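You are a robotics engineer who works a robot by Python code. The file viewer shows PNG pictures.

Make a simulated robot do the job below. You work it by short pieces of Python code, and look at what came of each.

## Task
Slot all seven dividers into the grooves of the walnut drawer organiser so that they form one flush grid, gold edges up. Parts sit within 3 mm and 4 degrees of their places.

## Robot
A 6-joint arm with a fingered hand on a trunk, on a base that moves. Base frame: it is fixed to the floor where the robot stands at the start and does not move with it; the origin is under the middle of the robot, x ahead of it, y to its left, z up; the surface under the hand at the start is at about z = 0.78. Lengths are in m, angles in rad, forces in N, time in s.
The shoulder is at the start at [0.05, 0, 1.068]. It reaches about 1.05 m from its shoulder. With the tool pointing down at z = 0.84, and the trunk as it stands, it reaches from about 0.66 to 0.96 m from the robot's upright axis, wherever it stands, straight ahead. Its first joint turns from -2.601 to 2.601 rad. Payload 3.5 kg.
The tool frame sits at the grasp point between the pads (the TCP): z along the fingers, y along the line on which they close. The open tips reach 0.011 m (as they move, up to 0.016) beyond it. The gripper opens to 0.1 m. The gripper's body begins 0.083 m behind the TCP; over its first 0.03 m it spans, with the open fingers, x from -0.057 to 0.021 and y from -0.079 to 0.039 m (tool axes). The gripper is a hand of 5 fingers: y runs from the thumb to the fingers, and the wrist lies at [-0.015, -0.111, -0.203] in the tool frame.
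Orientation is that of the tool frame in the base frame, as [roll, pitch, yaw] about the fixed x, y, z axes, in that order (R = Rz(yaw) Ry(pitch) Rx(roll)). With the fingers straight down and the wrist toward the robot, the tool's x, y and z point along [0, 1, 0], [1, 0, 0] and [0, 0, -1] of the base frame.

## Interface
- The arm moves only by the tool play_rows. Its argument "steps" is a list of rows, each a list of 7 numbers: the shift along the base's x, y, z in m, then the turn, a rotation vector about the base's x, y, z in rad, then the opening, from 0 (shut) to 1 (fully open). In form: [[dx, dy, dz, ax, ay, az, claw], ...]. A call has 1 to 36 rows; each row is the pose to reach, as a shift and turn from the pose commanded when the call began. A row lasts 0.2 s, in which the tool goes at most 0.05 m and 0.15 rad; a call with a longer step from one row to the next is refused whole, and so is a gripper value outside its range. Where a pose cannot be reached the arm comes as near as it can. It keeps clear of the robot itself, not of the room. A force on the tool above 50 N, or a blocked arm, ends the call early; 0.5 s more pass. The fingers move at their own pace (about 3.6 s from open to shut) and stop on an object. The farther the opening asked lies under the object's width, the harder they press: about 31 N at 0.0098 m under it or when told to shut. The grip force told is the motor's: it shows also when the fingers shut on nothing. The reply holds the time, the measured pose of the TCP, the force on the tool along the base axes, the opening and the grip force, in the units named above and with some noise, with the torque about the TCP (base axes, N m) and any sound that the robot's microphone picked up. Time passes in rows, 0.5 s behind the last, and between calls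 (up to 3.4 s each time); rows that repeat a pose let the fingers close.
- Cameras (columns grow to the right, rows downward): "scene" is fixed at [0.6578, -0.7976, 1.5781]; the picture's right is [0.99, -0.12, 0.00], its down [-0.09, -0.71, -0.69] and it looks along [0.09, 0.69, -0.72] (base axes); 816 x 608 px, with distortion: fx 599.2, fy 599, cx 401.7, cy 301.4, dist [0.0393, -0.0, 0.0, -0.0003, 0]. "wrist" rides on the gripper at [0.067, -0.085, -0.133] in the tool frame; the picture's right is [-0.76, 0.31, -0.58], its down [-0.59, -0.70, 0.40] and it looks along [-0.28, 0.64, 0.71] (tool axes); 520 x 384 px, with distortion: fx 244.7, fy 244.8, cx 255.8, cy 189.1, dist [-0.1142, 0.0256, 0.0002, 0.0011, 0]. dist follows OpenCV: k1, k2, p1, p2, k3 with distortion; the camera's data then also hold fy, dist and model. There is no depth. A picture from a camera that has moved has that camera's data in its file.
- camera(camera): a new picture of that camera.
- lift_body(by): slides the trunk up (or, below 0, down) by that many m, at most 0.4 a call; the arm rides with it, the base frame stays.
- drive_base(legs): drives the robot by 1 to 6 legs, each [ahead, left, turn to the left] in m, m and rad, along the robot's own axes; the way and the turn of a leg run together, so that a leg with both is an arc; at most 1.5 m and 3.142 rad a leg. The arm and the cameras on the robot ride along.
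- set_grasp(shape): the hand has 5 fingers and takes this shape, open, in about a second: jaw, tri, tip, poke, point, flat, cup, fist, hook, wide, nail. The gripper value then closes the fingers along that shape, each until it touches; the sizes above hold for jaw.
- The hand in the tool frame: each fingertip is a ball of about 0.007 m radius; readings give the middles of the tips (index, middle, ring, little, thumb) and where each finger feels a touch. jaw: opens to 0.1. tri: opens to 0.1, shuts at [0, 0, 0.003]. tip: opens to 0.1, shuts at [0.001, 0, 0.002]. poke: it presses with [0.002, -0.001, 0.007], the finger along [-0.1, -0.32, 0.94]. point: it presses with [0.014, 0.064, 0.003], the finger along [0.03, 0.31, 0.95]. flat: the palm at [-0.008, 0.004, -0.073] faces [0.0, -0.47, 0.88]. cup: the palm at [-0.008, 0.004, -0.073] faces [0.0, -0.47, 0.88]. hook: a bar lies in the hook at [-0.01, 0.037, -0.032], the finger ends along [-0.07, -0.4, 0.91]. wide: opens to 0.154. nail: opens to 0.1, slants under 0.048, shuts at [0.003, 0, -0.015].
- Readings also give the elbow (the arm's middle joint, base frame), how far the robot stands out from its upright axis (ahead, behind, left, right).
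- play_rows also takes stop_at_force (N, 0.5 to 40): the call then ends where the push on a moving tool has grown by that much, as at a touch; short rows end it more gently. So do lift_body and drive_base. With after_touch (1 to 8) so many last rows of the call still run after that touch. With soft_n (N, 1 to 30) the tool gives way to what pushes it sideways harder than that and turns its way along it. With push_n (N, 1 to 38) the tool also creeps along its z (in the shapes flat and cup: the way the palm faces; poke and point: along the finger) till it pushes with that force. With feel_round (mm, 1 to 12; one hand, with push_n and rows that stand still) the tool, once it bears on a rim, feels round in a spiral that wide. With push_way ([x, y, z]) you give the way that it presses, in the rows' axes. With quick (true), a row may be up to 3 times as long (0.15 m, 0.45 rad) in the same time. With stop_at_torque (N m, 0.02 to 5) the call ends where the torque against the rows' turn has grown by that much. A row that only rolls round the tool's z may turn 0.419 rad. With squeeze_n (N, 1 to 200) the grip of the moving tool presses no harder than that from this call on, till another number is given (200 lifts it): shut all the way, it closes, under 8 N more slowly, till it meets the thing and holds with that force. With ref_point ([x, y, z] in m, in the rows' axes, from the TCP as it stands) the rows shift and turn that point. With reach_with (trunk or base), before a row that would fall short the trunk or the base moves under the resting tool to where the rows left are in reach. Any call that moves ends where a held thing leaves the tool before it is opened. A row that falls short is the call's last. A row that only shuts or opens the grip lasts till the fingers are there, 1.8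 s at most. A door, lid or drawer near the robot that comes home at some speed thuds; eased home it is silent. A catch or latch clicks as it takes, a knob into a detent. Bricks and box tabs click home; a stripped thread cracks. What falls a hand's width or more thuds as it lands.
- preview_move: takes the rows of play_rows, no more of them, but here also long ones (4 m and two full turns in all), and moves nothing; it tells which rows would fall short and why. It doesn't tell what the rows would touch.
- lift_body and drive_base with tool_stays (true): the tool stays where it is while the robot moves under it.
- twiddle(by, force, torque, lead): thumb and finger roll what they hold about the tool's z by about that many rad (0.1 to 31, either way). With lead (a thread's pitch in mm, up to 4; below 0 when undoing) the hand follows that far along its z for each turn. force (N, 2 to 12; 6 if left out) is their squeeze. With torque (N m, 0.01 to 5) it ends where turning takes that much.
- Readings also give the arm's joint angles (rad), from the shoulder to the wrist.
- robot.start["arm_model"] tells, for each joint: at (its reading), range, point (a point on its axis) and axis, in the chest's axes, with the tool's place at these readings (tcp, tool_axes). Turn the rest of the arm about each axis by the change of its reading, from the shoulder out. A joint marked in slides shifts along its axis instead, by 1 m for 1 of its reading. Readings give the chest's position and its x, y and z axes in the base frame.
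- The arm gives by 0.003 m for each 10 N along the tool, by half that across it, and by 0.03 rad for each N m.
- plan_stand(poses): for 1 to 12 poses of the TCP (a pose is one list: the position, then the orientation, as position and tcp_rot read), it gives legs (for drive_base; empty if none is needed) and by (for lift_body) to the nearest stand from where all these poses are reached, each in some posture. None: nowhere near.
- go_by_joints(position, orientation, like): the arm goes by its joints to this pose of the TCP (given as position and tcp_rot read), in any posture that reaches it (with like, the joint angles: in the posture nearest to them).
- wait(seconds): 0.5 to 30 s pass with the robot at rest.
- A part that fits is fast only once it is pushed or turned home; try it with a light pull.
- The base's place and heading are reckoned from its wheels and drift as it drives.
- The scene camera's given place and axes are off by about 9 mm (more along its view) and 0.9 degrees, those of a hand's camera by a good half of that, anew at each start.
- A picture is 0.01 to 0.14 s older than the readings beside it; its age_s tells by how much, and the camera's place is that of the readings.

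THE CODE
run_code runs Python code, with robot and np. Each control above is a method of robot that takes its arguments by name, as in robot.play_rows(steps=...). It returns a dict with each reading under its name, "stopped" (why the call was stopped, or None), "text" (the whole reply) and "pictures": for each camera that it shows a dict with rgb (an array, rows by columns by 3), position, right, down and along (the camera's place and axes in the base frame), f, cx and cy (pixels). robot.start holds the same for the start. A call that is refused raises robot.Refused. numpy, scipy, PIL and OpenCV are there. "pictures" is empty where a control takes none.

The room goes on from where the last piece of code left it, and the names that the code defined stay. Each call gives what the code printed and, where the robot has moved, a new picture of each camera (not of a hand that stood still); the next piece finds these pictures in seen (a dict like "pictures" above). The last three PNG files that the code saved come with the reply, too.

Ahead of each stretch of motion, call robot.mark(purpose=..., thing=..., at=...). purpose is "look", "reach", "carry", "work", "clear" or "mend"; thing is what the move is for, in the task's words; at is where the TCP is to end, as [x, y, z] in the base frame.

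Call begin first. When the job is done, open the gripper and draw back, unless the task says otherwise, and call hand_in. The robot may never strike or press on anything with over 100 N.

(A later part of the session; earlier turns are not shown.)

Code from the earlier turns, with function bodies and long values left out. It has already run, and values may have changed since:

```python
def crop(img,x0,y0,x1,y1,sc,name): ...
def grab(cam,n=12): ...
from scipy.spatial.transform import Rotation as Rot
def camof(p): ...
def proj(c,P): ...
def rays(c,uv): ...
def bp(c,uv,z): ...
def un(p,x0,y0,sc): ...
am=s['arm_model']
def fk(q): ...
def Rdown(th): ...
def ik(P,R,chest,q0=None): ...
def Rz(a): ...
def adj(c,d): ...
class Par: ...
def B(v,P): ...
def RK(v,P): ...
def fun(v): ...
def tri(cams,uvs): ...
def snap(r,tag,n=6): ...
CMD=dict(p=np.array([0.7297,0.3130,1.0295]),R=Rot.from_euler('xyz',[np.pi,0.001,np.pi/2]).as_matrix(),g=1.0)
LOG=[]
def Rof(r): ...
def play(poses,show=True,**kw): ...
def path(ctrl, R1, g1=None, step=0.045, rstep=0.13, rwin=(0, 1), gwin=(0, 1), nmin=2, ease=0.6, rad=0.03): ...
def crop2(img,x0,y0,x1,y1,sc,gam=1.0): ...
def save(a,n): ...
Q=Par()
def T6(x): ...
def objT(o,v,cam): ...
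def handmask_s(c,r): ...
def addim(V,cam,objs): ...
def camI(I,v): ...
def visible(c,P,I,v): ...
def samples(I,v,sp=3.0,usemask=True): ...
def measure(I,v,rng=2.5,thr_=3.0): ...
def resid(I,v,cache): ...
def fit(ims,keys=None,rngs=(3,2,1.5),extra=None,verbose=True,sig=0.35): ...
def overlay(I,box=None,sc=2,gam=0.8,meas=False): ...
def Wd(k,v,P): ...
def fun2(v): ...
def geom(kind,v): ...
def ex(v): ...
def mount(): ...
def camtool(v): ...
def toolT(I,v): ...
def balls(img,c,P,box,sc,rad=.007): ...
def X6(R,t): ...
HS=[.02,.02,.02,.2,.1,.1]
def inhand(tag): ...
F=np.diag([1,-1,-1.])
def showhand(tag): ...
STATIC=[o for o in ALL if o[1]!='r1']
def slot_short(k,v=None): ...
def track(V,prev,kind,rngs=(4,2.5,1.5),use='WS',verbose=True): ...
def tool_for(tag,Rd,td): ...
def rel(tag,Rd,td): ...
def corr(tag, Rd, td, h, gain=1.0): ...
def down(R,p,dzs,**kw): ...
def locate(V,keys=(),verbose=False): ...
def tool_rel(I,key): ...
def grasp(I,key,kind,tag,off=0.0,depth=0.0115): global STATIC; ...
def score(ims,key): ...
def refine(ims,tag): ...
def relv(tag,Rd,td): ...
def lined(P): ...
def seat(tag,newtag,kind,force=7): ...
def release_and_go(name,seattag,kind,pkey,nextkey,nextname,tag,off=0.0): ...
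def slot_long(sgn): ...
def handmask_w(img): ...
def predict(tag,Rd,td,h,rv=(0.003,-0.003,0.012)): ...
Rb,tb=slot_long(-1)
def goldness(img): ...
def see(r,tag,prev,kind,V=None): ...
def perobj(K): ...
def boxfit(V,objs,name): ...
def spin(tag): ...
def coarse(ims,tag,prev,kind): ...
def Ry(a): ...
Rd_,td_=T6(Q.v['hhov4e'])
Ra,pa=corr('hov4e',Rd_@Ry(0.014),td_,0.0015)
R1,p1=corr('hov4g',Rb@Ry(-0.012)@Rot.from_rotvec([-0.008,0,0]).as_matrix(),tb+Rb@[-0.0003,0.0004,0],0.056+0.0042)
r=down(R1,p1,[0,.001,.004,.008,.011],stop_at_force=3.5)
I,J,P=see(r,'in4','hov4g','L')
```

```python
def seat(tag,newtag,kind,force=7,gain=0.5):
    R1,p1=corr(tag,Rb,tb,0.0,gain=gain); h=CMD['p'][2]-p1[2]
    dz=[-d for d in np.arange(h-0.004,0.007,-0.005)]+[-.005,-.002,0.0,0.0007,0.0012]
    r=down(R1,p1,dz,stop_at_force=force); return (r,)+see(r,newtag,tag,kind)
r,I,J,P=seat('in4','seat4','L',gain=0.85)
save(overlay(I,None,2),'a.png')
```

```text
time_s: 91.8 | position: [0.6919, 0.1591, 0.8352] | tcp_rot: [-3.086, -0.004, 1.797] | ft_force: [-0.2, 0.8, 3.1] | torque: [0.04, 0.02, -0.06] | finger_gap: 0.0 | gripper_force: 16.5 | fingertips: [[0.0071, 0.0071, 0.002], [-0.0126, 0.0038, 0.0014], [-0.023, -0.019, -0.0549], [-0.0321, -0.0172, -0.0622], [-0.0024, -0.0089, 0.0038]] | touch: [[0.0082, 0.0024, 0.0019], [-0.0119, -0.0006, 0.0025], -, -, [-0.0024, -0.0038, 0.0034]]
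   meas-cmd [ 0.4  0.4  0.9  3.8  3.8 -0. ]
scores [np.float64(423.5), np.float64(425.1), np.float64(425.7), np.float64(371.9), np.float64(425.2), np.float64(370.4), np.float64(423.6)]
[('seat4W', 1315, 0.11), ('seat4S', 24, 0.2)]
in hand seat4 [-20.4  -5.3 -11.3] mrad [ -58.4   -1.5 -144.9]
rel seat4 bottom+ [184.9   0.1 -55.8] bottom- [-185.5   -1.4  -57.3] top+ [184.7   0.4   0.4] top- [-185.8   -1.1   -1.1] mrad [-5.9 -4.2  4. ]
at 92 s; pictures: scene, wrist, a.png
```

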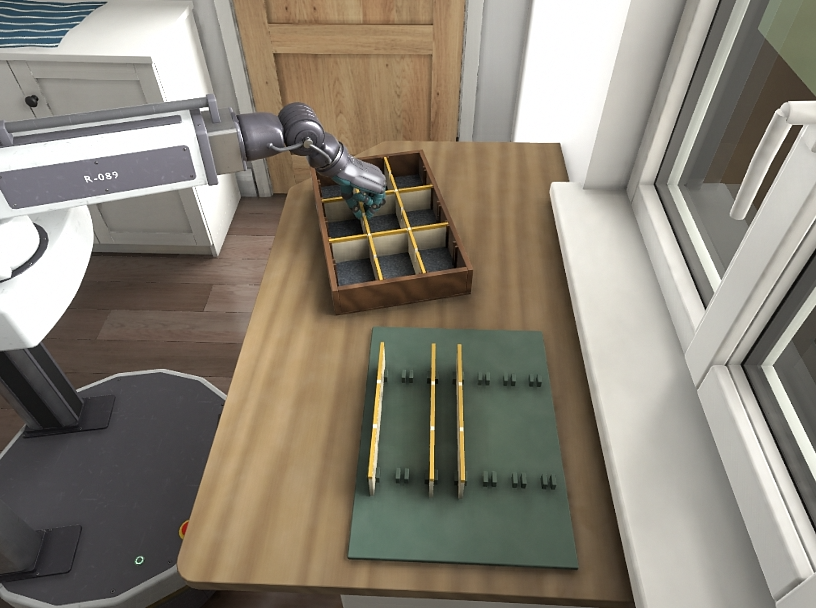

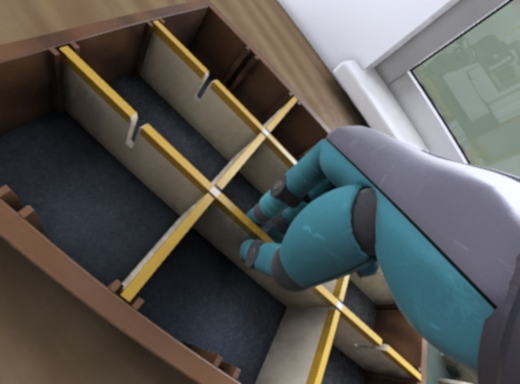

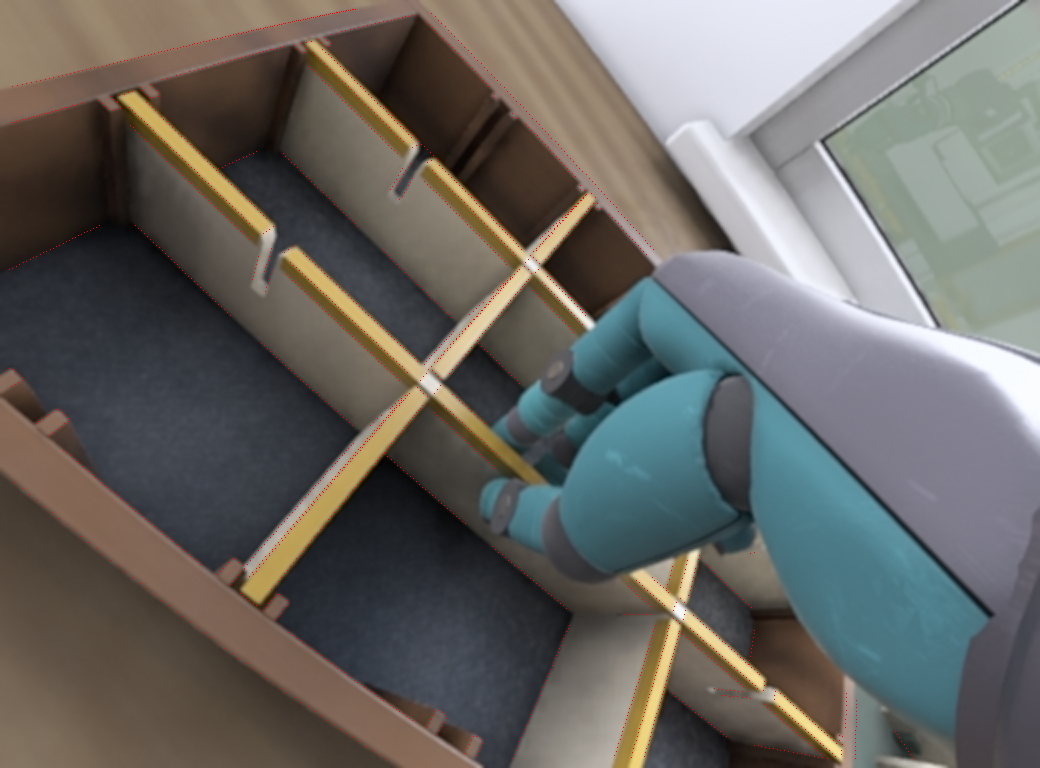

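```python
I,J=release_and_go("second long divider",'seat4','L','p4','r0',"third short divider (slots down)",'over1')
for k,sg in(('p3',1),('p4',-1)):
    R_,t_=slot_long(sg); Q.v[k]=X6(R_,t_+[0,0,0.0004])
def grasp(I,key,kind,tag,off=0.0,depth=0.0115,**kw):
    global STATIC
    R,t=toolT(I,Q.v); Rd,td=T6(Q.v[key]); e=Rd.T@(t-td); assert abs(e[1])<0.004 and abs(e[0]-off)<0.004 and abs(e[2]-.024)<0.004
    p=CMD['p']+(td+Rd@[off,-0.0005,-depth]-t)
    r=play(path([p],CMD['R'],step=0.015)+[(p,CMD['R'],CMD['g']),(p,CMD['R'],0.0)],**kw)
    V=snap(r,tag); STATIC=[o for o in STATIC if o[1]!=key]
    Q.add('h'+tag,Q.v[key],HS); I=addim(V,'W',STATIC+[(kind,'h'+tag)])
    fit([I],['h'+tag,'n'+tag+'W'],rngs=(3,2,1.5),verbose=False); showhand(tag)
    assert r['gripper_force']>14 and sum(t is not None and t!='-' for t in r['touch'])>=3, r['touch']
    return r
def carry_short(k,n,name):
    global Rb,tb
    Rb,tb=slot_short(k); R1,p1=predict('grip%d'%n,Rb,tb,0.056+0.010,rv=(0.005,0.003,0.02))
    robot.mark(purpose="carry",thing=name,at=[tb[0],tb[1],0.834])
    p0=CMD['p'].copy()
    r=play(path([p0+[0,0,0.105],p1+[0,0,0.022],p1],R1,rwin=(0.2,0.92)))
    return (r,)+see(r,'hov%d'%n,'grip%d'%n,'D')
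r=grasp(I,'r0','D','grip5',depth=0.013,squeeze_n=200)
r,I,J,P=carry_short(2,5,"third short divider (slots down)")
save(overlay(I,None,2),'a.png'); save(overlay(J,(300,110,480,320),5),'b.png')
```

```text
time_s: 93.5 | position: [0.6929, 0.1583, 0.8355] | tcp_rot: [-3.086, -0.002, 1.797] | ft_force: [-0.2, -0.1, -0.1] | mean force: [0.13, 0.47, 0.26] | torque: [-0.01, 0.0, 0.0] | finger_gap: 0.0223 | gripper_force: 0.0 | fingertips: [[0.0091, 0.0174, 0.0038], [-0.0083, 0.0182, 0.0028], [-0.0231, -0.0165, -0.0414], [-0.0329, -0.0166, -0.0517], [0.0005, -0.0193, 0.0034]]
   meas-cmd [ 1.4 -0.4  1.2  1.8  3.3 -0. ]
time_s: 95.7 | position: [0.6883, 0.0052, 0.9] | tcp_rot: [-3.101, 0.002, 1.655] | ft_force: [-0.1, -0.7, 0.8] | torque: [0.01, 0.0, 0.0] | finger_gap: 0.0222 | gripper_force: 0.1 | fingertips: [[0.0091, 0.0174, 0.0038], [-0.0083, 0.0182, 0.0028], [-0.0222, -0.016, -0.0408], [-0.0329, -0.0164, -0.0488], [0.0005, -0.0193, 0.0034]] | out of reach, approached as far as the arm can: row 9 (row 9: joint 3 at its end (1 is at the shoulder); short by 0.043 m and 0.035 rad)
   meas-cmd [ 13.6 302.9  30.1   0.2  38.8 262.3]
[('over1W', 1539, 0.21)]
tool in r0 [302.3  39.1  51.9] [ 33.8   8.1 259.1]
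Traceback (most recent call last):
  File "code42", line 22, in <module>
    r=grasp(I,'r0','D','grip5',depth=0.013,squeeze_n=200)
  File "code42", line 7, in grasp
    R,t=toolT(I,Q.v); Rd,td=T6(Q.v[key]); e=Rd.T@(t-td); assert abs(e[1])<0.004 and abs(e[0]-off)<0.004 and abs(e[2]-.024)<0.004
                                                                ^^^^^^^^^^^^^^^^^^^^^^^^^^^^^^^^^^^^^^^^^^^^^^^^^^^^^^^^^^^^^^^^
AssertionError
at 96 s; pictures: scene, wrist
```

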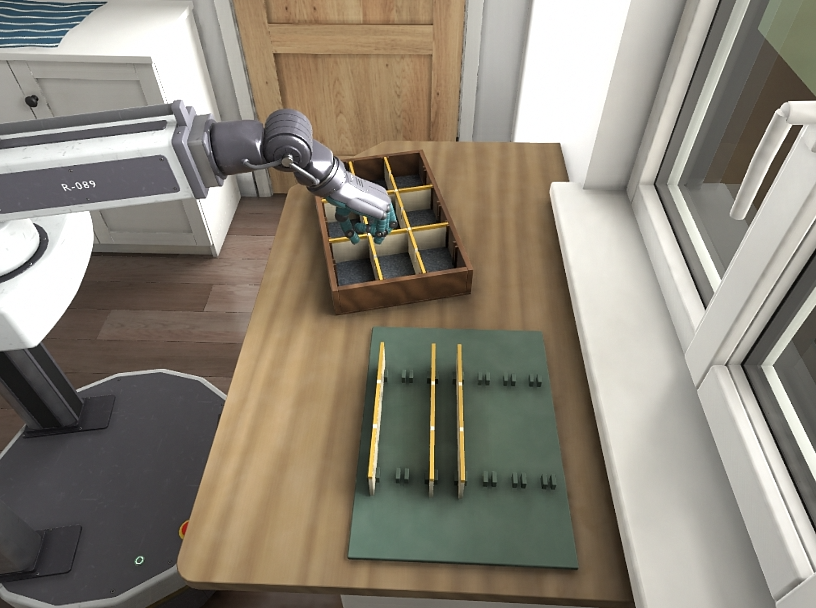

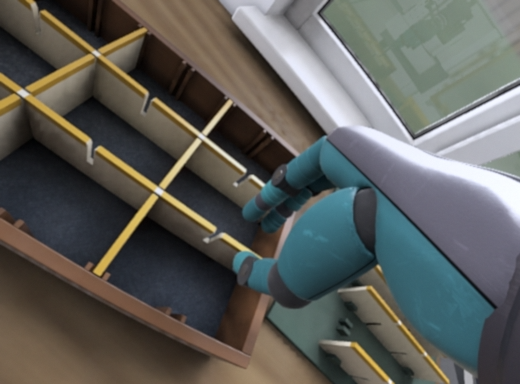

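```python
rl=LOG[-1]; print(rl['joint angles'],rl['stopped'])
R_,t_=toolT(I,Q.v); print(t_)
CMD['p']=(np.array(rl['position'])+t_)/2+[0,0.0005,0]; CMD['R']=Rof(rl); CMD['g']=0.22
def rows_of(poses): return [list(map(float,np.r_[p-CMD['p'],Rot.from_matrix(R@CMD['R'].T).as_rotvec(),g])) for p,R,g in poses]
def reach(poses):
    q=np.array(am['at']); o=[]
    for p,R,g in poses: q=ik(p,R,np.array([0.0553,0.0015,1.0669]),q); o.append(q)
    o=np.array(o); return o.min(0),o.max(0)
x=Q.v['r0']; RG=Rot.from_rotvec([0.0,0.002,-0.004]).as_matrix()@Rdown(x[5]); gp=Wd('r0',Q.v,[0,0,-0.011])+[0,0.0006,0]
pl=path([[0.705,-0.12,0.905],gp+[0,0,0.065],gp+[0,0,0.035]],RG,rwin=(0,0.9))
print(reach(pl)); print(robot.preview_move(steps=rows_of(pl))['text'])
sv=dict(CMD)
for key,k in(('r0',2),('r2',0),('r3',-2)):
    CMD['p']=Wd(key,Q.v,[0,0,-0.012]); CMD['R']=RG; t_=slot_short(k)[1]
    print(key,reach(path([CMD['p']+[0,0,0.105],t_+[0,0,0.076],t_+[0,0,-0.012]],Rdown(0.06),rwin=(0.2,0.85))))
CMD.update(sv)
```

```text
[0.038, 1.651, 0.0, 0.005, 0.08, -1.052, -0.143] None
[0.6881 0.0062 0.8979]
(array([ 0.0563,  1.583 , -0.    ,  0.0041,  0.0823, -1.0509, -0.4757]), array([ 0.57  ,  1.6552,  0.    ,  0.0629,  0.2775, -0.9936, -0.1499]))
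every row is in reach
fingertips at the last pose, as now bent (base frame): [[0.694, -0.291, 0.867], [0.691, -0.309, 0.868], [0.655, -0.317, 0.912], [0.654, -0.326, 0.92], [0.656, -0.293, 0.868]]
r0 (array([-0.565 ,  1.5266, -0.    ,  0.0103, -0.6504, -1.9114, -0.4921]), array([ 0.571 ,  1.7148,  0.    ,  0.2212,  0.2868, -0.9502,  2.0117]))
r2 (array([-0.3957,  1.5235, -0.    ,  0.0706, -0.6502, -1.8167, -0.4317]), array([ 0.5205,  1.697 ,  0.    ,  0.1728,  0.253 , -0.938 ,  1.8704]))
r3 (array([-0.2058,  1.5218, -0.    ,  0.1029, -0.6494, -1.7024, -0.4065]), array([ 0.4995,  1.6884,  0.    ,  0.1765,  0.2388, -0.9322,  1.7171]))
at 96 s; pictures: scene, wrist
```

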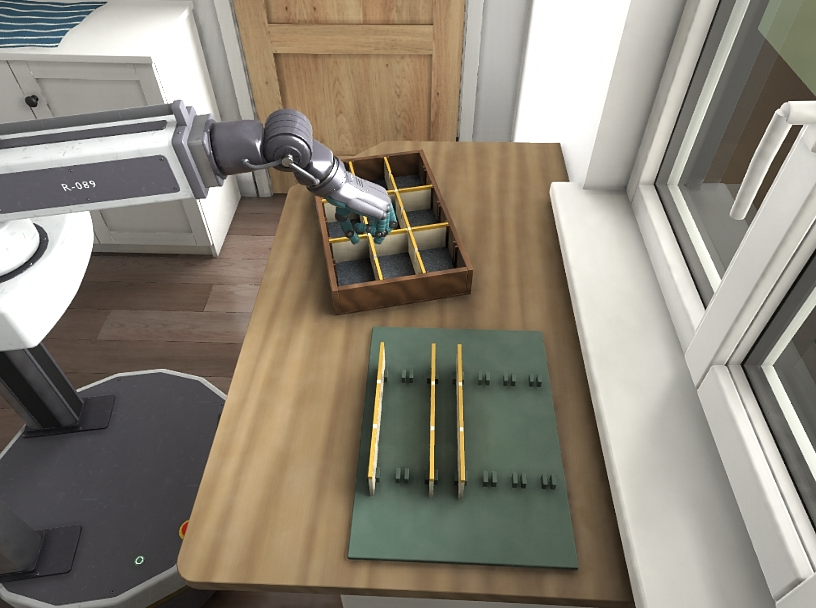

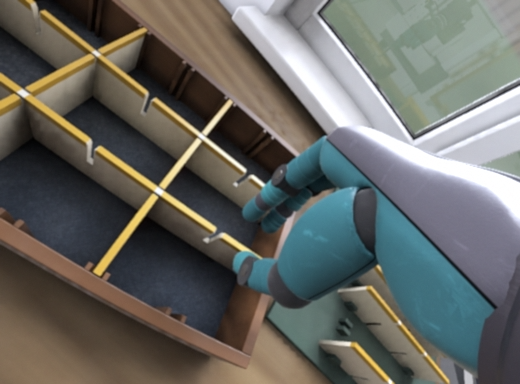

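```python
robot.mark(purpose="reach",thing="third short divider (slots down)",at=list(gp))
r=play(pl); V=snap(r,'over1b'); I,J=locate(V); tool_rel(I,'r0')
def checked(pl):
    t=robot.preview_move(steps=rows_of(pl))['text']; assert t.startswith('every row is in reach'),t; return pl
def carry_short(k,n,name,bulge=0.0):
    global Rb,tb
    Rb,tb=slot_short(k); R1,p1=predict('grip%d'%n,Rb,tb,0.056+0.010,rv=(0.005,0.003,0.02))
    robot.mark(purpose="carry",thing=name,at=[tb[0],tb[1],0.834])
    p0=CMD['p'].copy(); a,b=p0+[0,0,0.105],p1+[0,0,0.022]
    r=play(checked(path([a]+([(a+b)/2+[bulge,0,0]] if bulge else [])+[b,p1],R1,rwin=(0.18,0.92))))
    return (r,)+see(r,'hov%d'%n,'grip%d'%n,'D')
r=grasp(I,'r0','D','grip5',depth=0.013,squeeze_n=200)
r,I,J,P=carry_short(2,5,"third short divider (slots down)",bulge=0.025)
save(overlay(I,None,2),'a.png'); save(overlay(J,(300,110,480,320),5),'b.png')
```

```text
time_s: 99.2 | position: [0.6759, -0.2982, 0.8702] | tcp_rot: [3.14, 0.0, 1.394] | ft_force: [1.1, -0.1, 0.3] | torque: [-0.01, -0.01, 0.01] | finger_gap: 0.0222 | gripper_force: 0.1 | fingertips: [[0.0091, 0.0174, 0.0038], [-0.0083, 0.0182, 0.0028], [-0.0222, -0.016, -0.0408], [-0.0329, -0.0164, -0.0488], [0.0005, -0.0193, 0.0034]]
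   meas-cmd [ 1.2 -0.5  0.3 -0.3 -3.6 -0.6]
[('over1bW', 543, 0.1)]
tool in r0 [ 1.7 -0.5 24. ] [-3.   1.9 -4.9]
time_s: 102.5 | position: [0.6759, -0.2986, 0.8337] | tcp_rot: [3.14, 0.002, 1.394] | ft_force: [0.1, -0.3, -0.4] | mean force: [0.0, 0.22, 0.12] | torque: [-0.03, -0.01, 0.01] | finger_gap: 0.0005 | gripper_force: 31.1 | fingertips: [[0.0088, 0.007, 0.0017], [-0.0089, 0.0061, 0.003], [-0.0232, -0.019, -0.0485], [-0.032, -0.0179, -0.0567], [-0.0001, -0.0057, 0.002]] | touch: [[0.0082, 0.0027, 0.0022], [-0.0091, 0.0027, 0.0033], -, -, [-0.0002, -0.0014, 0.0017]]
   meas-cmd [ 1.5  0.7  0.8 -2.3 -3.2 -0.6]
[('grip5W', 591, 0.1)]
in hand grip5 [  0.2   1.  -14.1] mrad [46.9  2.1  4.7]
time_s: 108.3 | position: [0.719, 0.2648, 0.898] | tcp_rot: [3.136, -0.004, 0.065] | ft_force: [1.0, -0.2, 0.2] | torque: [-0.01, -0.01, -0.04] | finger_gap: 0.0 | gripper_force: 30.6 | fingertips: [[0.0086, 0.0055, 0.0021], [-0.0089, 0.0061, 0.003], [-0.0226, -0.0191, -0.0547], [-0.0324, -0.0172, -0.0633], [-0.0001, -0.0066, 0.0016]] | touch: [[0.0083, 0.0028, 0.0024], [-0.0096, 0.0031, 0.0032], -, -, [0.0003, -0.0023, 0.0018]]
   meas-cmd [-0.2  1.3  0.8 -0.5 -1.   4.6]
scores [np.float64(311.8), np.float64(312.1), np.float64(311.9), np.float64(312.3), np.float64(311.8), np.float64(312.5), np.float64(312.0)]
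[('hov5W', 1410, 0.1), ('hov5S', 59, 0.1)]
in hand hov5 [ -0.4  -0.1 -14.3] mrad [30.   6.3 35.4]
rel hov5 bottom+ [112.6   1.9   8.3] bottom- [-114.    -2.8    9. ] top+ [112.8   0.8  64.5] top- [-113.8   -4.    65.2] mrad [20.9  3.5 20.8]
at 108 s; pictures: scene, wrist, a.png, b.png
```

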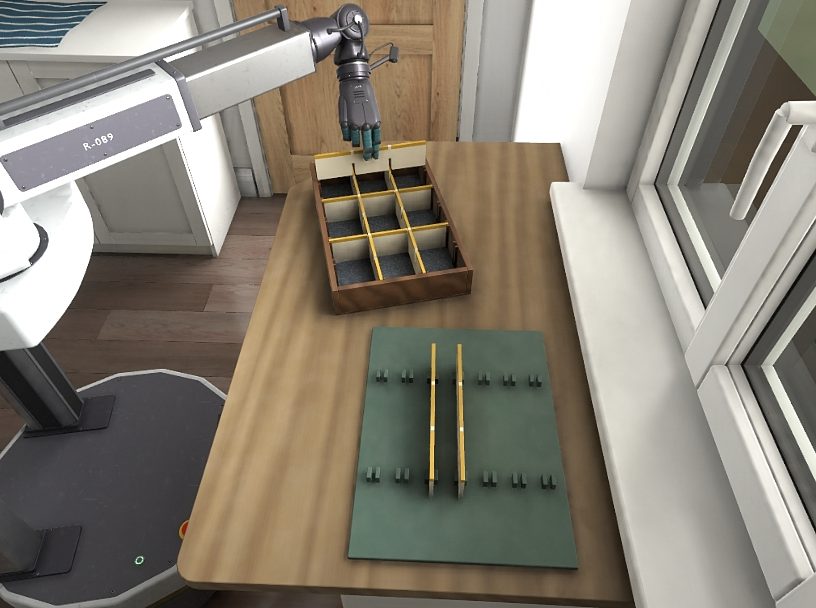

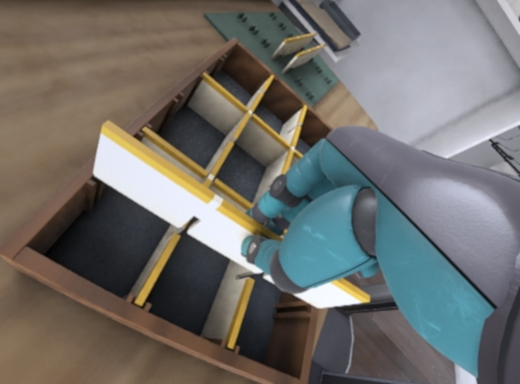

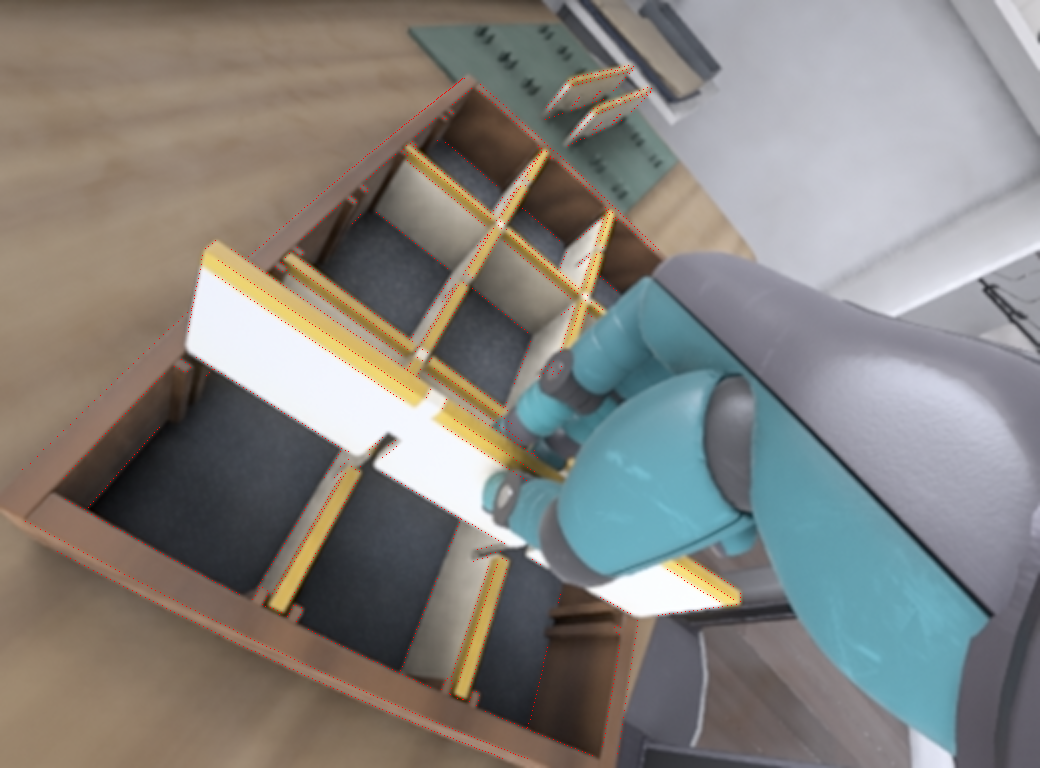

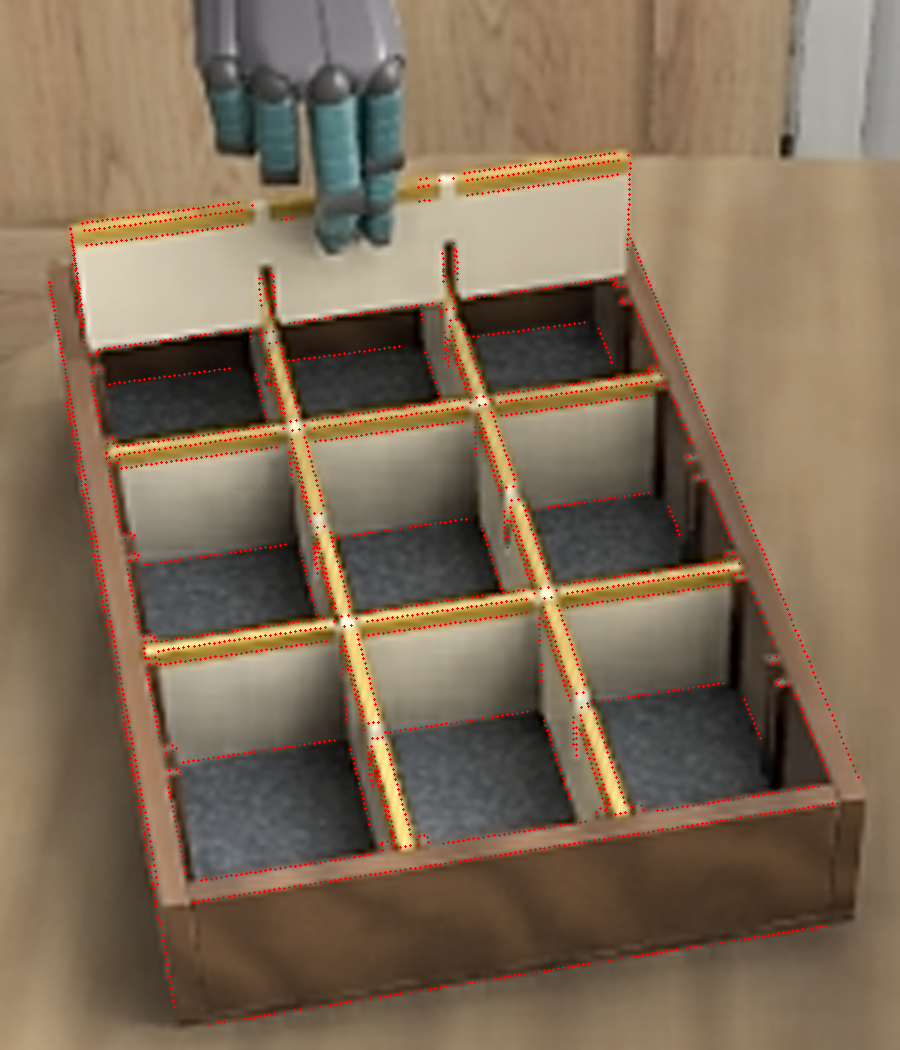

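```python
def line_and_dip(n,kind='D'):
    tag='hov%d'%n
    R1,p1=corr(tag,Rb,tb,0.056+0.004)
    r=play(path([p1],R1,nmin=2)); I,J,P=see(r,tag+'b',tag,kind)
    if lined(P):
        R1,p1=corr(tag+'b',Rb,tb,0.058,gain=0.7)
        r=down(R1,p1,[0,.003,.006,.010,.014,.018,.022],stop_at_force=5); I,J,P=see(r,'in%d'%n,tag+'b',kind)
    return r,I,J,P
r,I,J,P=line_and_dip(5)
if r['stopped'] is None and P[:2,2].max()<-0.015 and np.abs(P[:2,1]).max()<0.0015:
    r,I,J,P=seat('in5','seat5','D')
save(overlay(I,None,2),'a.png')
```

```text
time_s: 109.2 | position: [0.7197, 0.2663, 0.8935] | tcp_rot: [3.115, -0.011, 0.038] | ft_force: [-0.2, 0.5, -0.6] | torque: [-0.04, -0.01, 0.02] | finger_gap: 0.0 | gripper_force: 30.9 | fingertips: [[0.0086, 0.0055, 0.0021], [-0.0089, 0.0061, 0.003], [-0.0226, -0.0191, -0.0547], [-0.0324, -0.0172, -0.0633], [-0.001, -0.0075, 0.0014]] | touch: [[0.0085, 0.0029, 0.0019], [-0.0086, 0.003, 0.0027], -, -, [0.0003, -0.0011, 0.0024]]
   meas-cmd [ 0.1  1.5  1.1 -0.7 -3.8 -1.7]
scores [np.float64(312.1), np.float64(311.9), np.float64(311.9), np.float64(311.9), np.float64(311.9), np.float64(311.9), np.float64(312.1)]
[('hov5bW', 1417, 0.1), ('hov5bS', 60, 0.1)]
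in hand hov5b [ -0.4  -0.1 -14.3] mrad [28.6  7.  36.5]
rel hov5b bottom+ [113.2  -0.7   4. ] bottom- [-113.4    0.4    3.5] top+ [113.1  -0.6  60.2] top- [-113.5    0.5   59.7] mrad [-1.3 -2.1 -4.6]
STOPPED stopped in row 7: the force on the tool changed by as much as was asked; the commanded pose now lies on the row's line, as far along as the tool got
time_s: 111.2 | position: [0.7202, 0.2647, 0.8741] | tcp_rot: [3.115, -0.01, 0.038] | ft_force: [0.2, 0.1, -1.6] | torque: [0.0, 0.0, -0.03] | finger_gap: 0.0 | gripper_force: 30.7 | fingertips: [[0.0086, 0.0055, 0.0021], [-0.0089, 0.0061, 0.003], [-0.0226, -0.0191, -0.0547], [-0.0324, -0.0172, -0.0633], [-0.001, -0.0075, 0.0014]] | touch: [[0.0077, 0.0017, 0.0019], [-0.0088, 0.0032, 0.003], -, -, [-0.001, -0.0032, 0.0016]] | stopped in row 7: the force on the tool changed by as much as was asked; the commanded pose now lies on the row's line, as far along as the tool got
   meas-cmd [0. 0. 0. 0. 0. 0.]
scores [np.float64(312.7), np.float64(312.6), np.float64(312.7), np.float64(312.7), np.float64(312.5), np.float64(312.6), np.float64(312.5)]
[('in5W', 1445, 0.2), ('in5S', 56, 0.1)]
in hand in5 [ -2.   -0.2 -14.3] mrad [ 31.4 -42.1  40. ]
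rel in5 bottom+ [114.   -0.7  -8.6] bottom- [-112.4   -0.5  -20.1] top+ [111.2  -0.7  47.6] top- [-115.2   -0.6   36.1] mrad [  0.7 -50.7  -0.8]
at 111 s; pictures: scene, wrist, a.png
```

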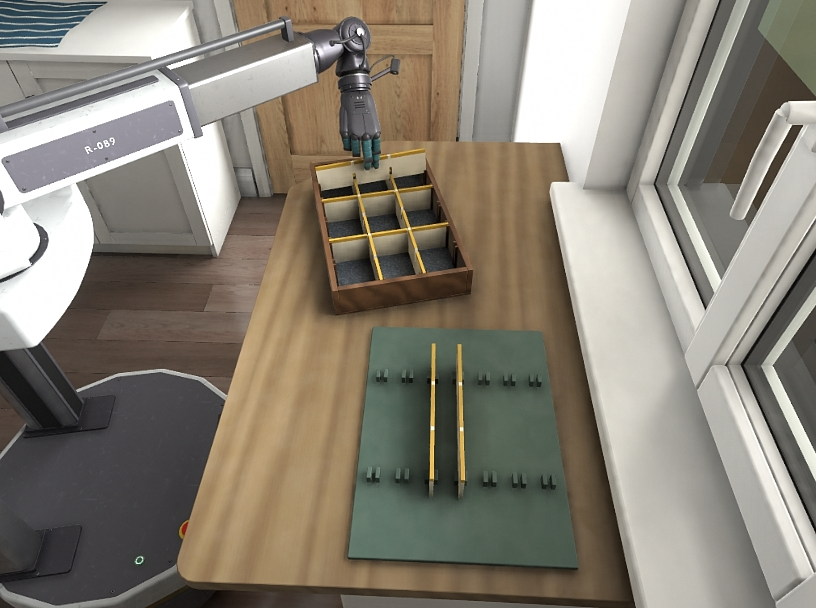

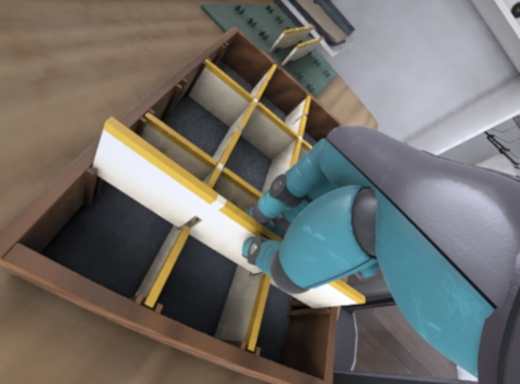

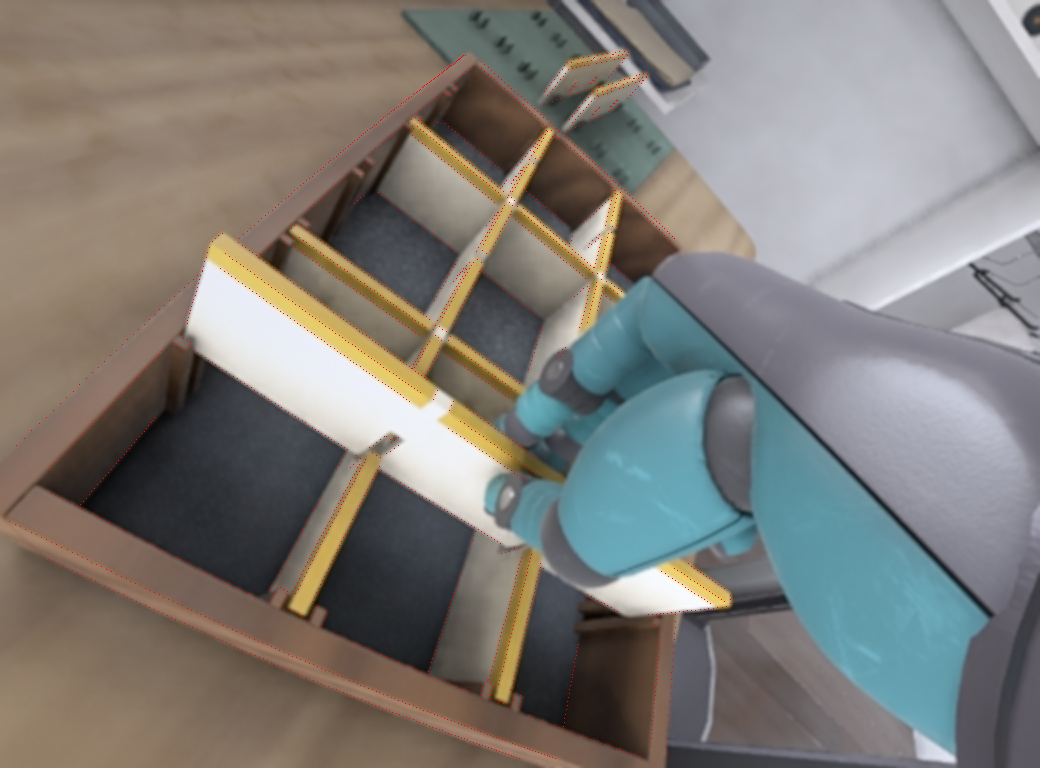

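```python
robot.mark(purpose="mend",thing="third short divider, caught at one end",at=list(CMD['p']+[0,0,0.006]))
R1,p1=corr('in5',Rb,tb+Rb@[0,0.0002,0],0.056-0.008)
r=play(path([p1],R1,nmin=3),stop_at_force=6); I,J,P=see(r,'in5b','in5','D')
save(np.hstack([overlay(I,(60,110,160,225),7,.7),overlay(I,(275,265,375,380),7,.7)]),'a.png')
```

```text
time_s: 112.0 | position: [0.7202, 0.2656, 0.8812] | tcp_rot: [3.111, 0.042, 0.042] | ft_force: [-3.2, 0.7, 0.0] | torque: [0.0, 0.02, -0.04] | finger_gap: 0.0 | gripper_force: 31.3 | fingertips: [[0.0096, 0.0058, 0.0021], [-0.008, 0.0073, 0.0026], [-0.0226, -0.0191, -0.0547], [-0.0324, -0.0172, -0.0633], [-0.001, -0.0075, 0.0014]] | touch: [[0.0083, 0.0017, 0.0019], [-0.0085, 0.003, 0.0027], -, -, [-0.0001, -0.0033, 0.0021]]
   meas-cmd [-1.2 -0.   1.  -1.2  1.3  3.3]
scores [np.float64(291.6), np.float64(291.3), np.float64(291.5), np.float64(291.6), np.float64(291.5), np.float64(291.4), np.float64(291.6)]
[('in5bW', 1443, 0.1), ('in5bS', 34, 0.1)]
in hand in5b [ -1.3  -0.5 -14.2] mrad [ 14.4 -24.4  35. ]
rel in5b bottom+ [113.7  -0.8  -9.2] bottom- [-112.9   -0.4   -5.8] top+ [114.6   0.2  47. ] top- [-112.     0.6   50.4] mrad [-17.8  15.1  -1.5]
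at 112 s; pictures: scene, wrist, a.png
```

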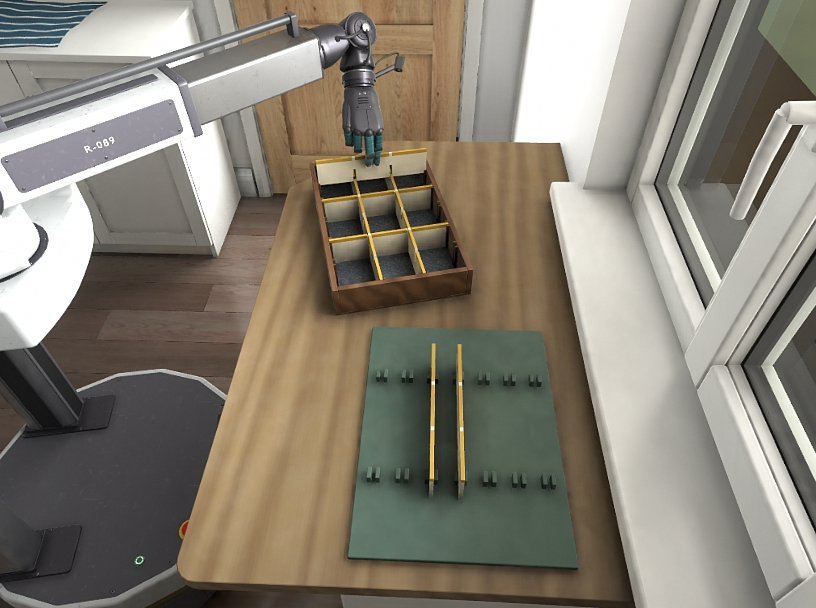

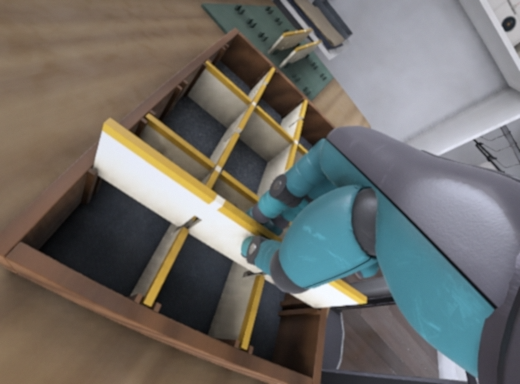

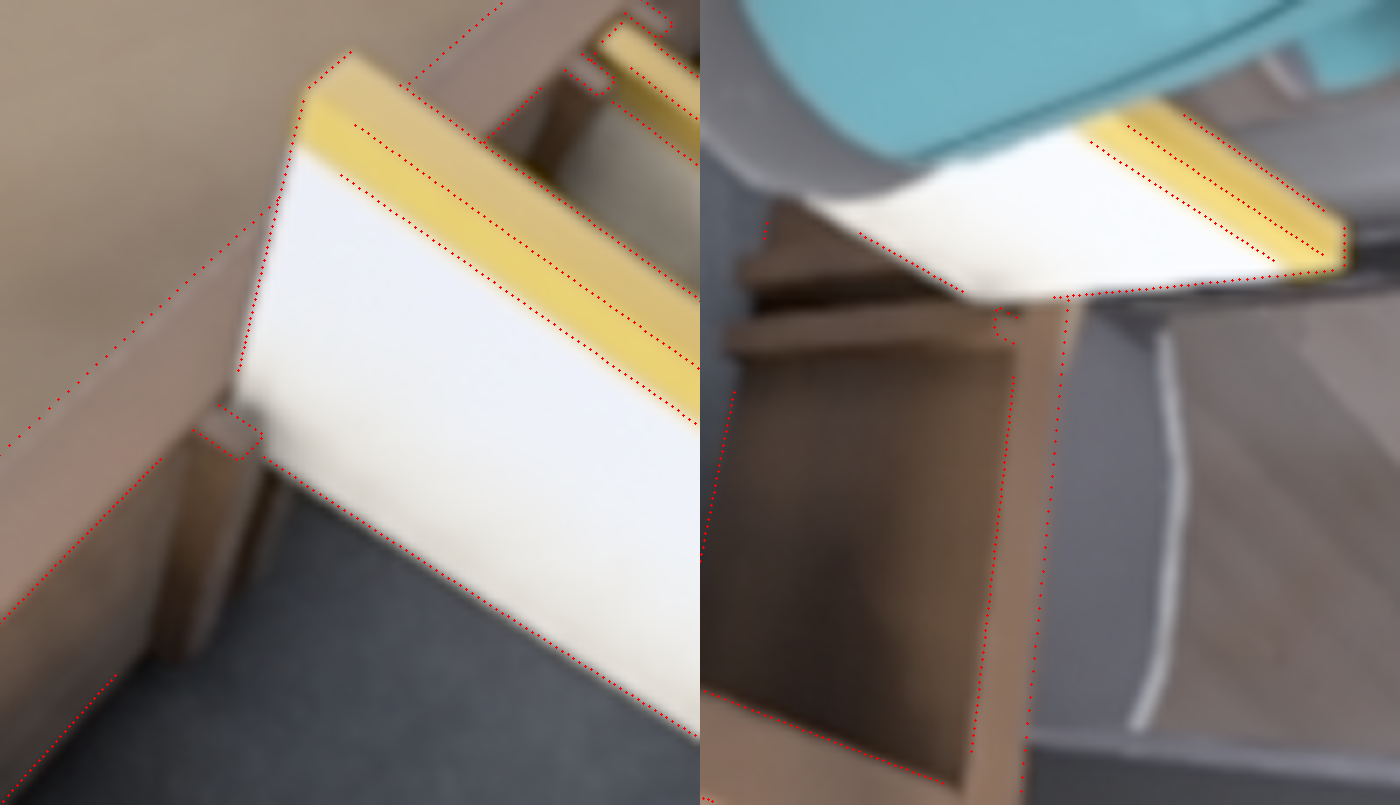

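```python
robot.mark(purpose="carry",thing="third short divider (slots down)",at=[tb[0],tb[1],0.832])
R1,p1=corr('in5b',Rb@Ry(0.003)@Rot.from_rotvec([-0.005,0,0]).as_matrix(),tb+Rb@[-0.0006,0,0],0.056-0.007)
r=down(R1,p1,[0,.002,.005,.009,.013,.017],stop_at_force=6); I,J,P=see(r,'in5c','in5b','D')
```

```text
time_s: 113.7 | position: [0.7182, 0.2662, 0.8646] | tcp_rot: [3.13, 0.033, 0.043] | ft_force: [0.5, 0.3, -0.4] | torque: [0.03, 0.01, 0.0] | finger_gap: 0.0 | gripper_force: 30.8 | fingertips: [[0.0096, 0.0058, 0.0021], [-0.008, 0.0073, 0.0026], [-0.0226, -0.0191, -0.0547], [-0.0324, -0.0172, -0.0633], [-0.0001, -0.0071, 0.0021]] | touch: [[0.0082, 0.0019, 0.0021], [-0.0095, 0.0019, 0.0028], -, -, [0.0002, -0.0026, 0.0026]]
   meas-cmd [-1.6  0.9  1.1  4.4  4.1  2.2]
scores [np.float64(291.7), np.float64(291.7), np.float64(291.8), np.float64(291.8), np.float64(291.9), np.float64(291.8), np.float64(292.0)]
[('in5cW', 1469, 0.1), ('in5cS', 54, 0.11)]
in hand in5c [ -1.6  -0.8 -14.3] mrad [  4.4 -53.2  36.1]
rel in5c bottom+ [113.2   0.1 -22. ] bottom- [-113.5    0.3  -26.2] top+ [112.1   0.8  34.2] top- [-114.5    1.    30. ] mrad [-11.7 -18.3  -1. ]
at 114 s; pictures: scene, wrist
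```

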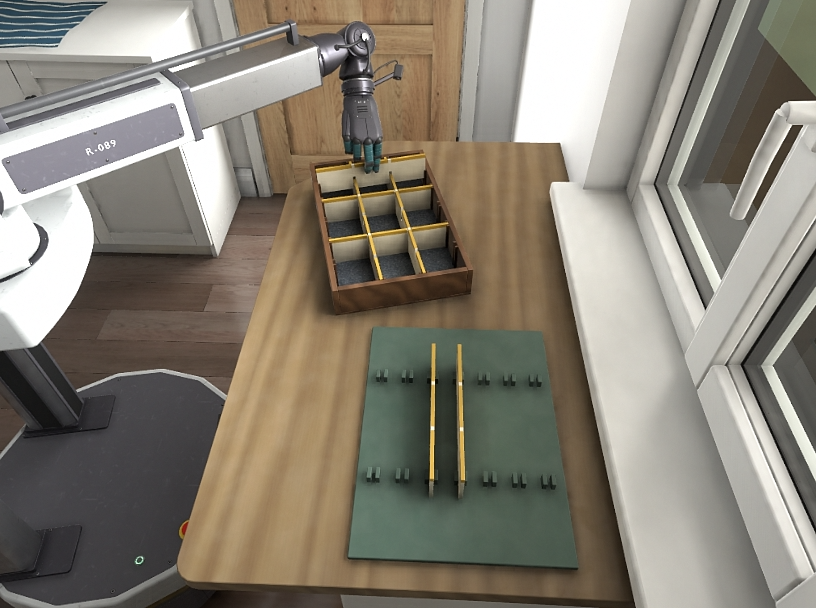

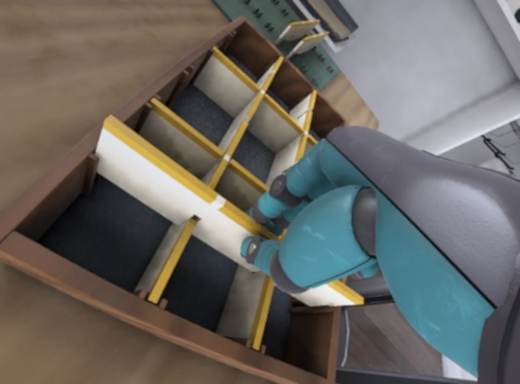

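```python
r,I,J,P=seat('in5c','seat5','D',gain=0.75)
save(overlay(I,None,2),'a.png')
```

```text
time_s: 116.0 | position: [0.7204, 0.2652, 0.8333] | tcp_rot: [3.137, 0.047, 0.045] | ft_force: [1.6, 0.7, 2.9] | torque: [-0.01, 0.02, 0.0] | finger_gap: 0.0 | gripper_force: 31.3 | fingertips: [[0.0096, 0.0058, 0.0021], [-0.0072, 0.0065, 0.0023], [-0.0226, -0.0191, -0.0547], [-0.0324, -0.0172, -0.0633], [-0.0001, -0.0071, 0.0021]] | touch: [[0.008, 0.0022, 0.002], [-0.0089, 0.0024, 0.0036], -, -, [-0.0005, -0.0027, 0.0022]]
   meas-cmd [-0.1  0.4  3.1  3.2  3.9  3.1]
scores [np.float64(254.4), np.float64(255.7), np.float64(255.3), np.float64(234.6), np.float64(255.8), np.float64(255.7), np.float64(255.7)]
[('seat5W', 1485, 0.2), ('seat5S', 25, 0.2)]
in hand seat5 [ -1.3  -0.7 -14.1] mrad [  3.7 -53.3  36.8]
rel seat5 bottom+ [113.9  -0.5 -55.4] bottom- [-112.8   -0.7  -56.5] top+ [113.6  -0.4   0.8] top- [-113.    -0.6   -0.3] mrad [-0.9 -4.9  0.9]
at 116 s; pictures: scene, wrist, a.png
```

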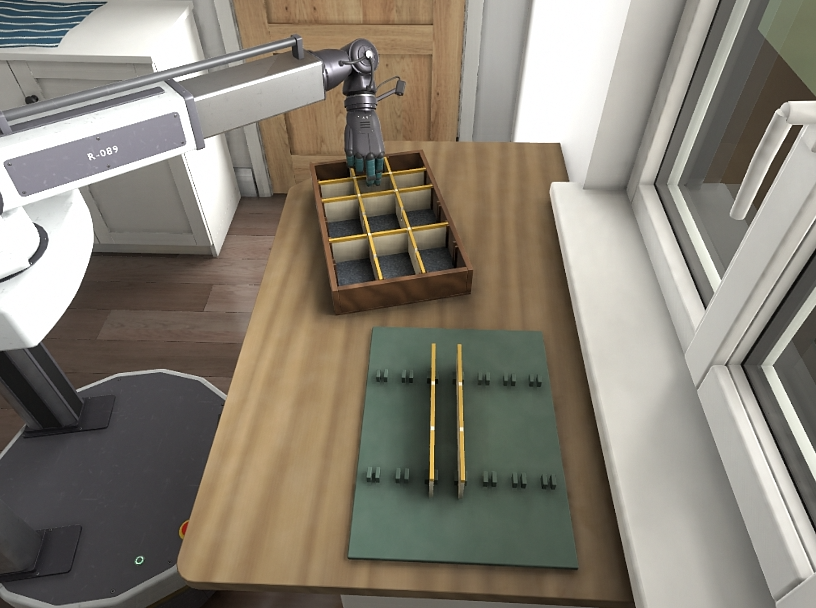

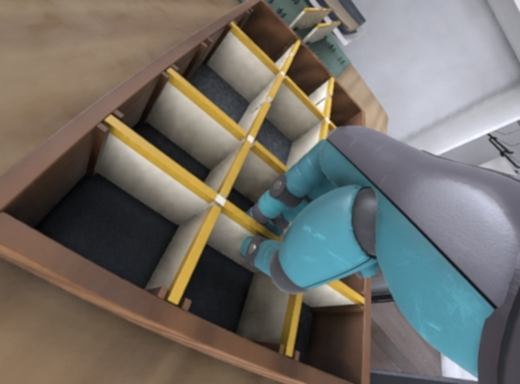

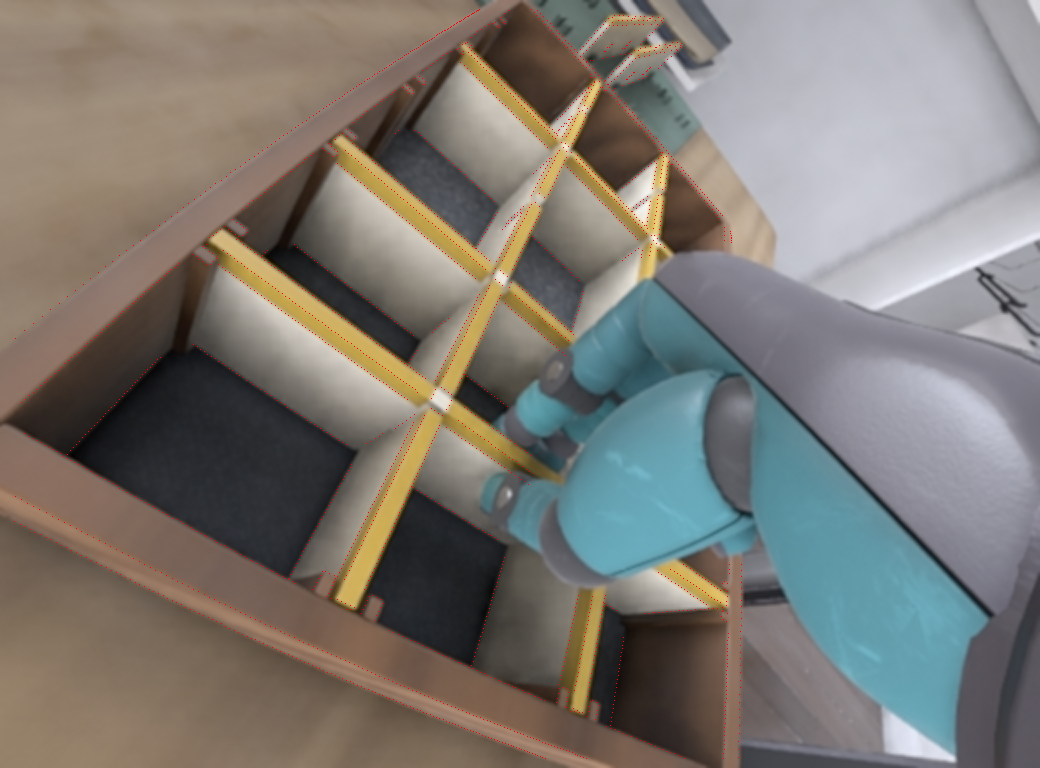

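```python
def release_and_go(name,seattag,kind,pkey,nextkey,nextname,tag,off=0.0):
    robot.mark(purpose="clear",thing=name,at=list(CMD['p']+[0,0,0.04]))
    r=play([(CMD['p'],CMD['R'],0.22)])
    Q.add(pkey,Q.v['h'+seattag],HS); STATIC.append((kind,pkey))
    x=Q.v[nextkey]; RG=Rot.from_rotvec([0.0,0.002,-0.008]).as_matrix()@Rdown(x[5]); gp=Wd(nextkey,Q.v,[off,0,-0.011])+[0,0.0,0]
    robot.mark(purpose="reach",thing=nextname,at=list(gp))
    r=play(checked(path([CMD['p']+[0,0,0.07],gp+[0,0,0.07],gp+[0,0,0.035]],RG,rwin=(0.08,0.92))))
    V=snap(r,tag); I,J=locate(V); tool_rel(I,nextkey); return I,J
def predict(tag,Rd,td,h,rv=None):
    Rh,th=inhand(tag); ro=Rot.from_matrix(F@Rh).as_rotvec()[0]
    Rh=F@Rot.from_rotvec([0.45*ro+0.008,0.004,0.028]).as_matrix(); th=th.copy(); th[1]=0.5*th[1]-0.0007; R=Rd@Rh.T; return R,td+[0,0,h]-R@th
I,J=release_and_go("third short divider (slots down)",'seat5','D','p5','r2',"fourth short divider (slots down)",'over3')
r=grasp(I,'r2','D','grip6',depth=0.0125)
r,I,J,P=carry_short(0,6,"fourth short divider (slots down)")
boxfit(J['V'],J['objs'],'hov6')
save(overlay(I,None,2),'a.png'); save(overlay(J,(300,110,480,320),5),'b.png')
```

```text
time_s: 117.7 | position: [0.7199, 0.2653, 0.8315] | tcp_rot: [3.137, 0.047, 0.045] | ft_force: [-0.4, -0.4, 0.1] | mean force: [0.03, -0.13, 0.8] | torque: [0.02, 0.02, 0.0] | finger_gap: 0.0232 | gripper_force: 0.0 | fingertips: [[0.0089, 0.0179, 0.0043], [-0.0091, 0.018, 0.0029], [-0.0241, -0.0175, -0.0422], [-0.0333, -0.0176, -0.0503], [-0.0002, -0.0191, 0.0039]]
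   meas-cmd [-0.6  0.5  1.3  3.2  3.9  3.1]
time_s: 123.4 | position: [0.7551, -0.3117, 0.8712] | tcp_rot: [3.139, 0.007, 1.394] | ft_force: [-0.6, 0.2, -0.7] | torque: [-0.01, 0.04, 0.04] | finger_gap: 0.0232 | gripper_force: 0.1 | fingertips: [[0.0089, 0.0179, 0.0043], [-0.0091, 0.018, 0.0029], [-0.0249, -0.0168, -0.041], [-0.0334, -0.0159, -0.0484], [-0.0002, -0.0191, 0.0039]]
   meas-cmd [ 1.4  0.3  1.3 -7.4 -3.3  3.6]
[('over3W', 411, 0.09)]
tool in r2 [ 1.1 -2.  24.2] [-1.1  7.1 -4. ]
time_s: 126.5 | position: [0.7517, -0.3108, 0.8354] | tcp_rot: [3.139, 0.007, 1.394] | ft_force: [1.3, 0.6, -0.7] | mean force: [0.52, -0.06, 0.08] | torque: [-0.03, -0.04, 0.02] | finger_gap: 0.0001 | gripper_force: 30.1 | fingertips: [[0.0064, 0.0055, 0.0021], [-0.0092, 0.005, 0.0038], [-0.0228, -0.0178, -0.0456], [-0.0307, -0.0168, -0.0554], [0.0002, -0.009, 0.0012]] | touch: [[0.0073, 0.0007, 0.0019], [-0.0099, 0.0013, 0.004], -, -, [-0.0002, -0.0043, 0.0023]]
   meas-cmd [-0.4  2.   2.2 -7.4 -3.3  3.6]
[('grip6W', 402, 0.19)]
in hand grip6 [ -0.4  -1.2 -17.4] mrad [13.9 -2.3  0.3]
time_s: 132.2 | position: [0.7305, 0.1422, 0.8946] | tcp_rot: [3.132, -0.004, 0.057] | ft_force: [-0.1, 0.4, -0.2] | torque: [0.01, 0.05, 0.03] | finger_gap: 0.0018 | gripper_force: 31.2 | fingertips: [[0.007, 0.0059, 0.0014], [-0.0094, 0.0045, 0.0038], [-0.0226, -0.0205, -0.0547], [-0.0324, -0.0169, -0.0625], [0.0, -0.0077, 0.0021]] | touch: [[0.0077, 0.002, 0.0015], [-0.0079, 0.0003, 0.0038], -, -, [0.0001, -0.0042, 0.0018]]
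   meas-cmd [0.7 2.5 0.7 4.6 0.4 4.6]
scores [np.float64(292.6), np.float64(291.6), np.float64(292.7), np.float64(291.1), np.float64(291.1), np.float64(143.4), np.float64(143.7)]
[('hov6W', 1238, 0.1), ('hov6S', 60, 0.1)]
in hand hov6 [ -0.7  -2.1 -12.5] mrad [ -1.3   9.6 -73.5]
rel hov6 bottom+ [113.2 -11.    3.4] bottom- [-112.4   10.5    5. ] top+ [113.7 -10.2  59.6] top- [-112.    11.2   61.1] mrad [-13.5   7.6 -94.7]
hov6 [-0.05  0.02  0.65]
at 132 s; pictures: scene, wrist, a.png, b.png
```

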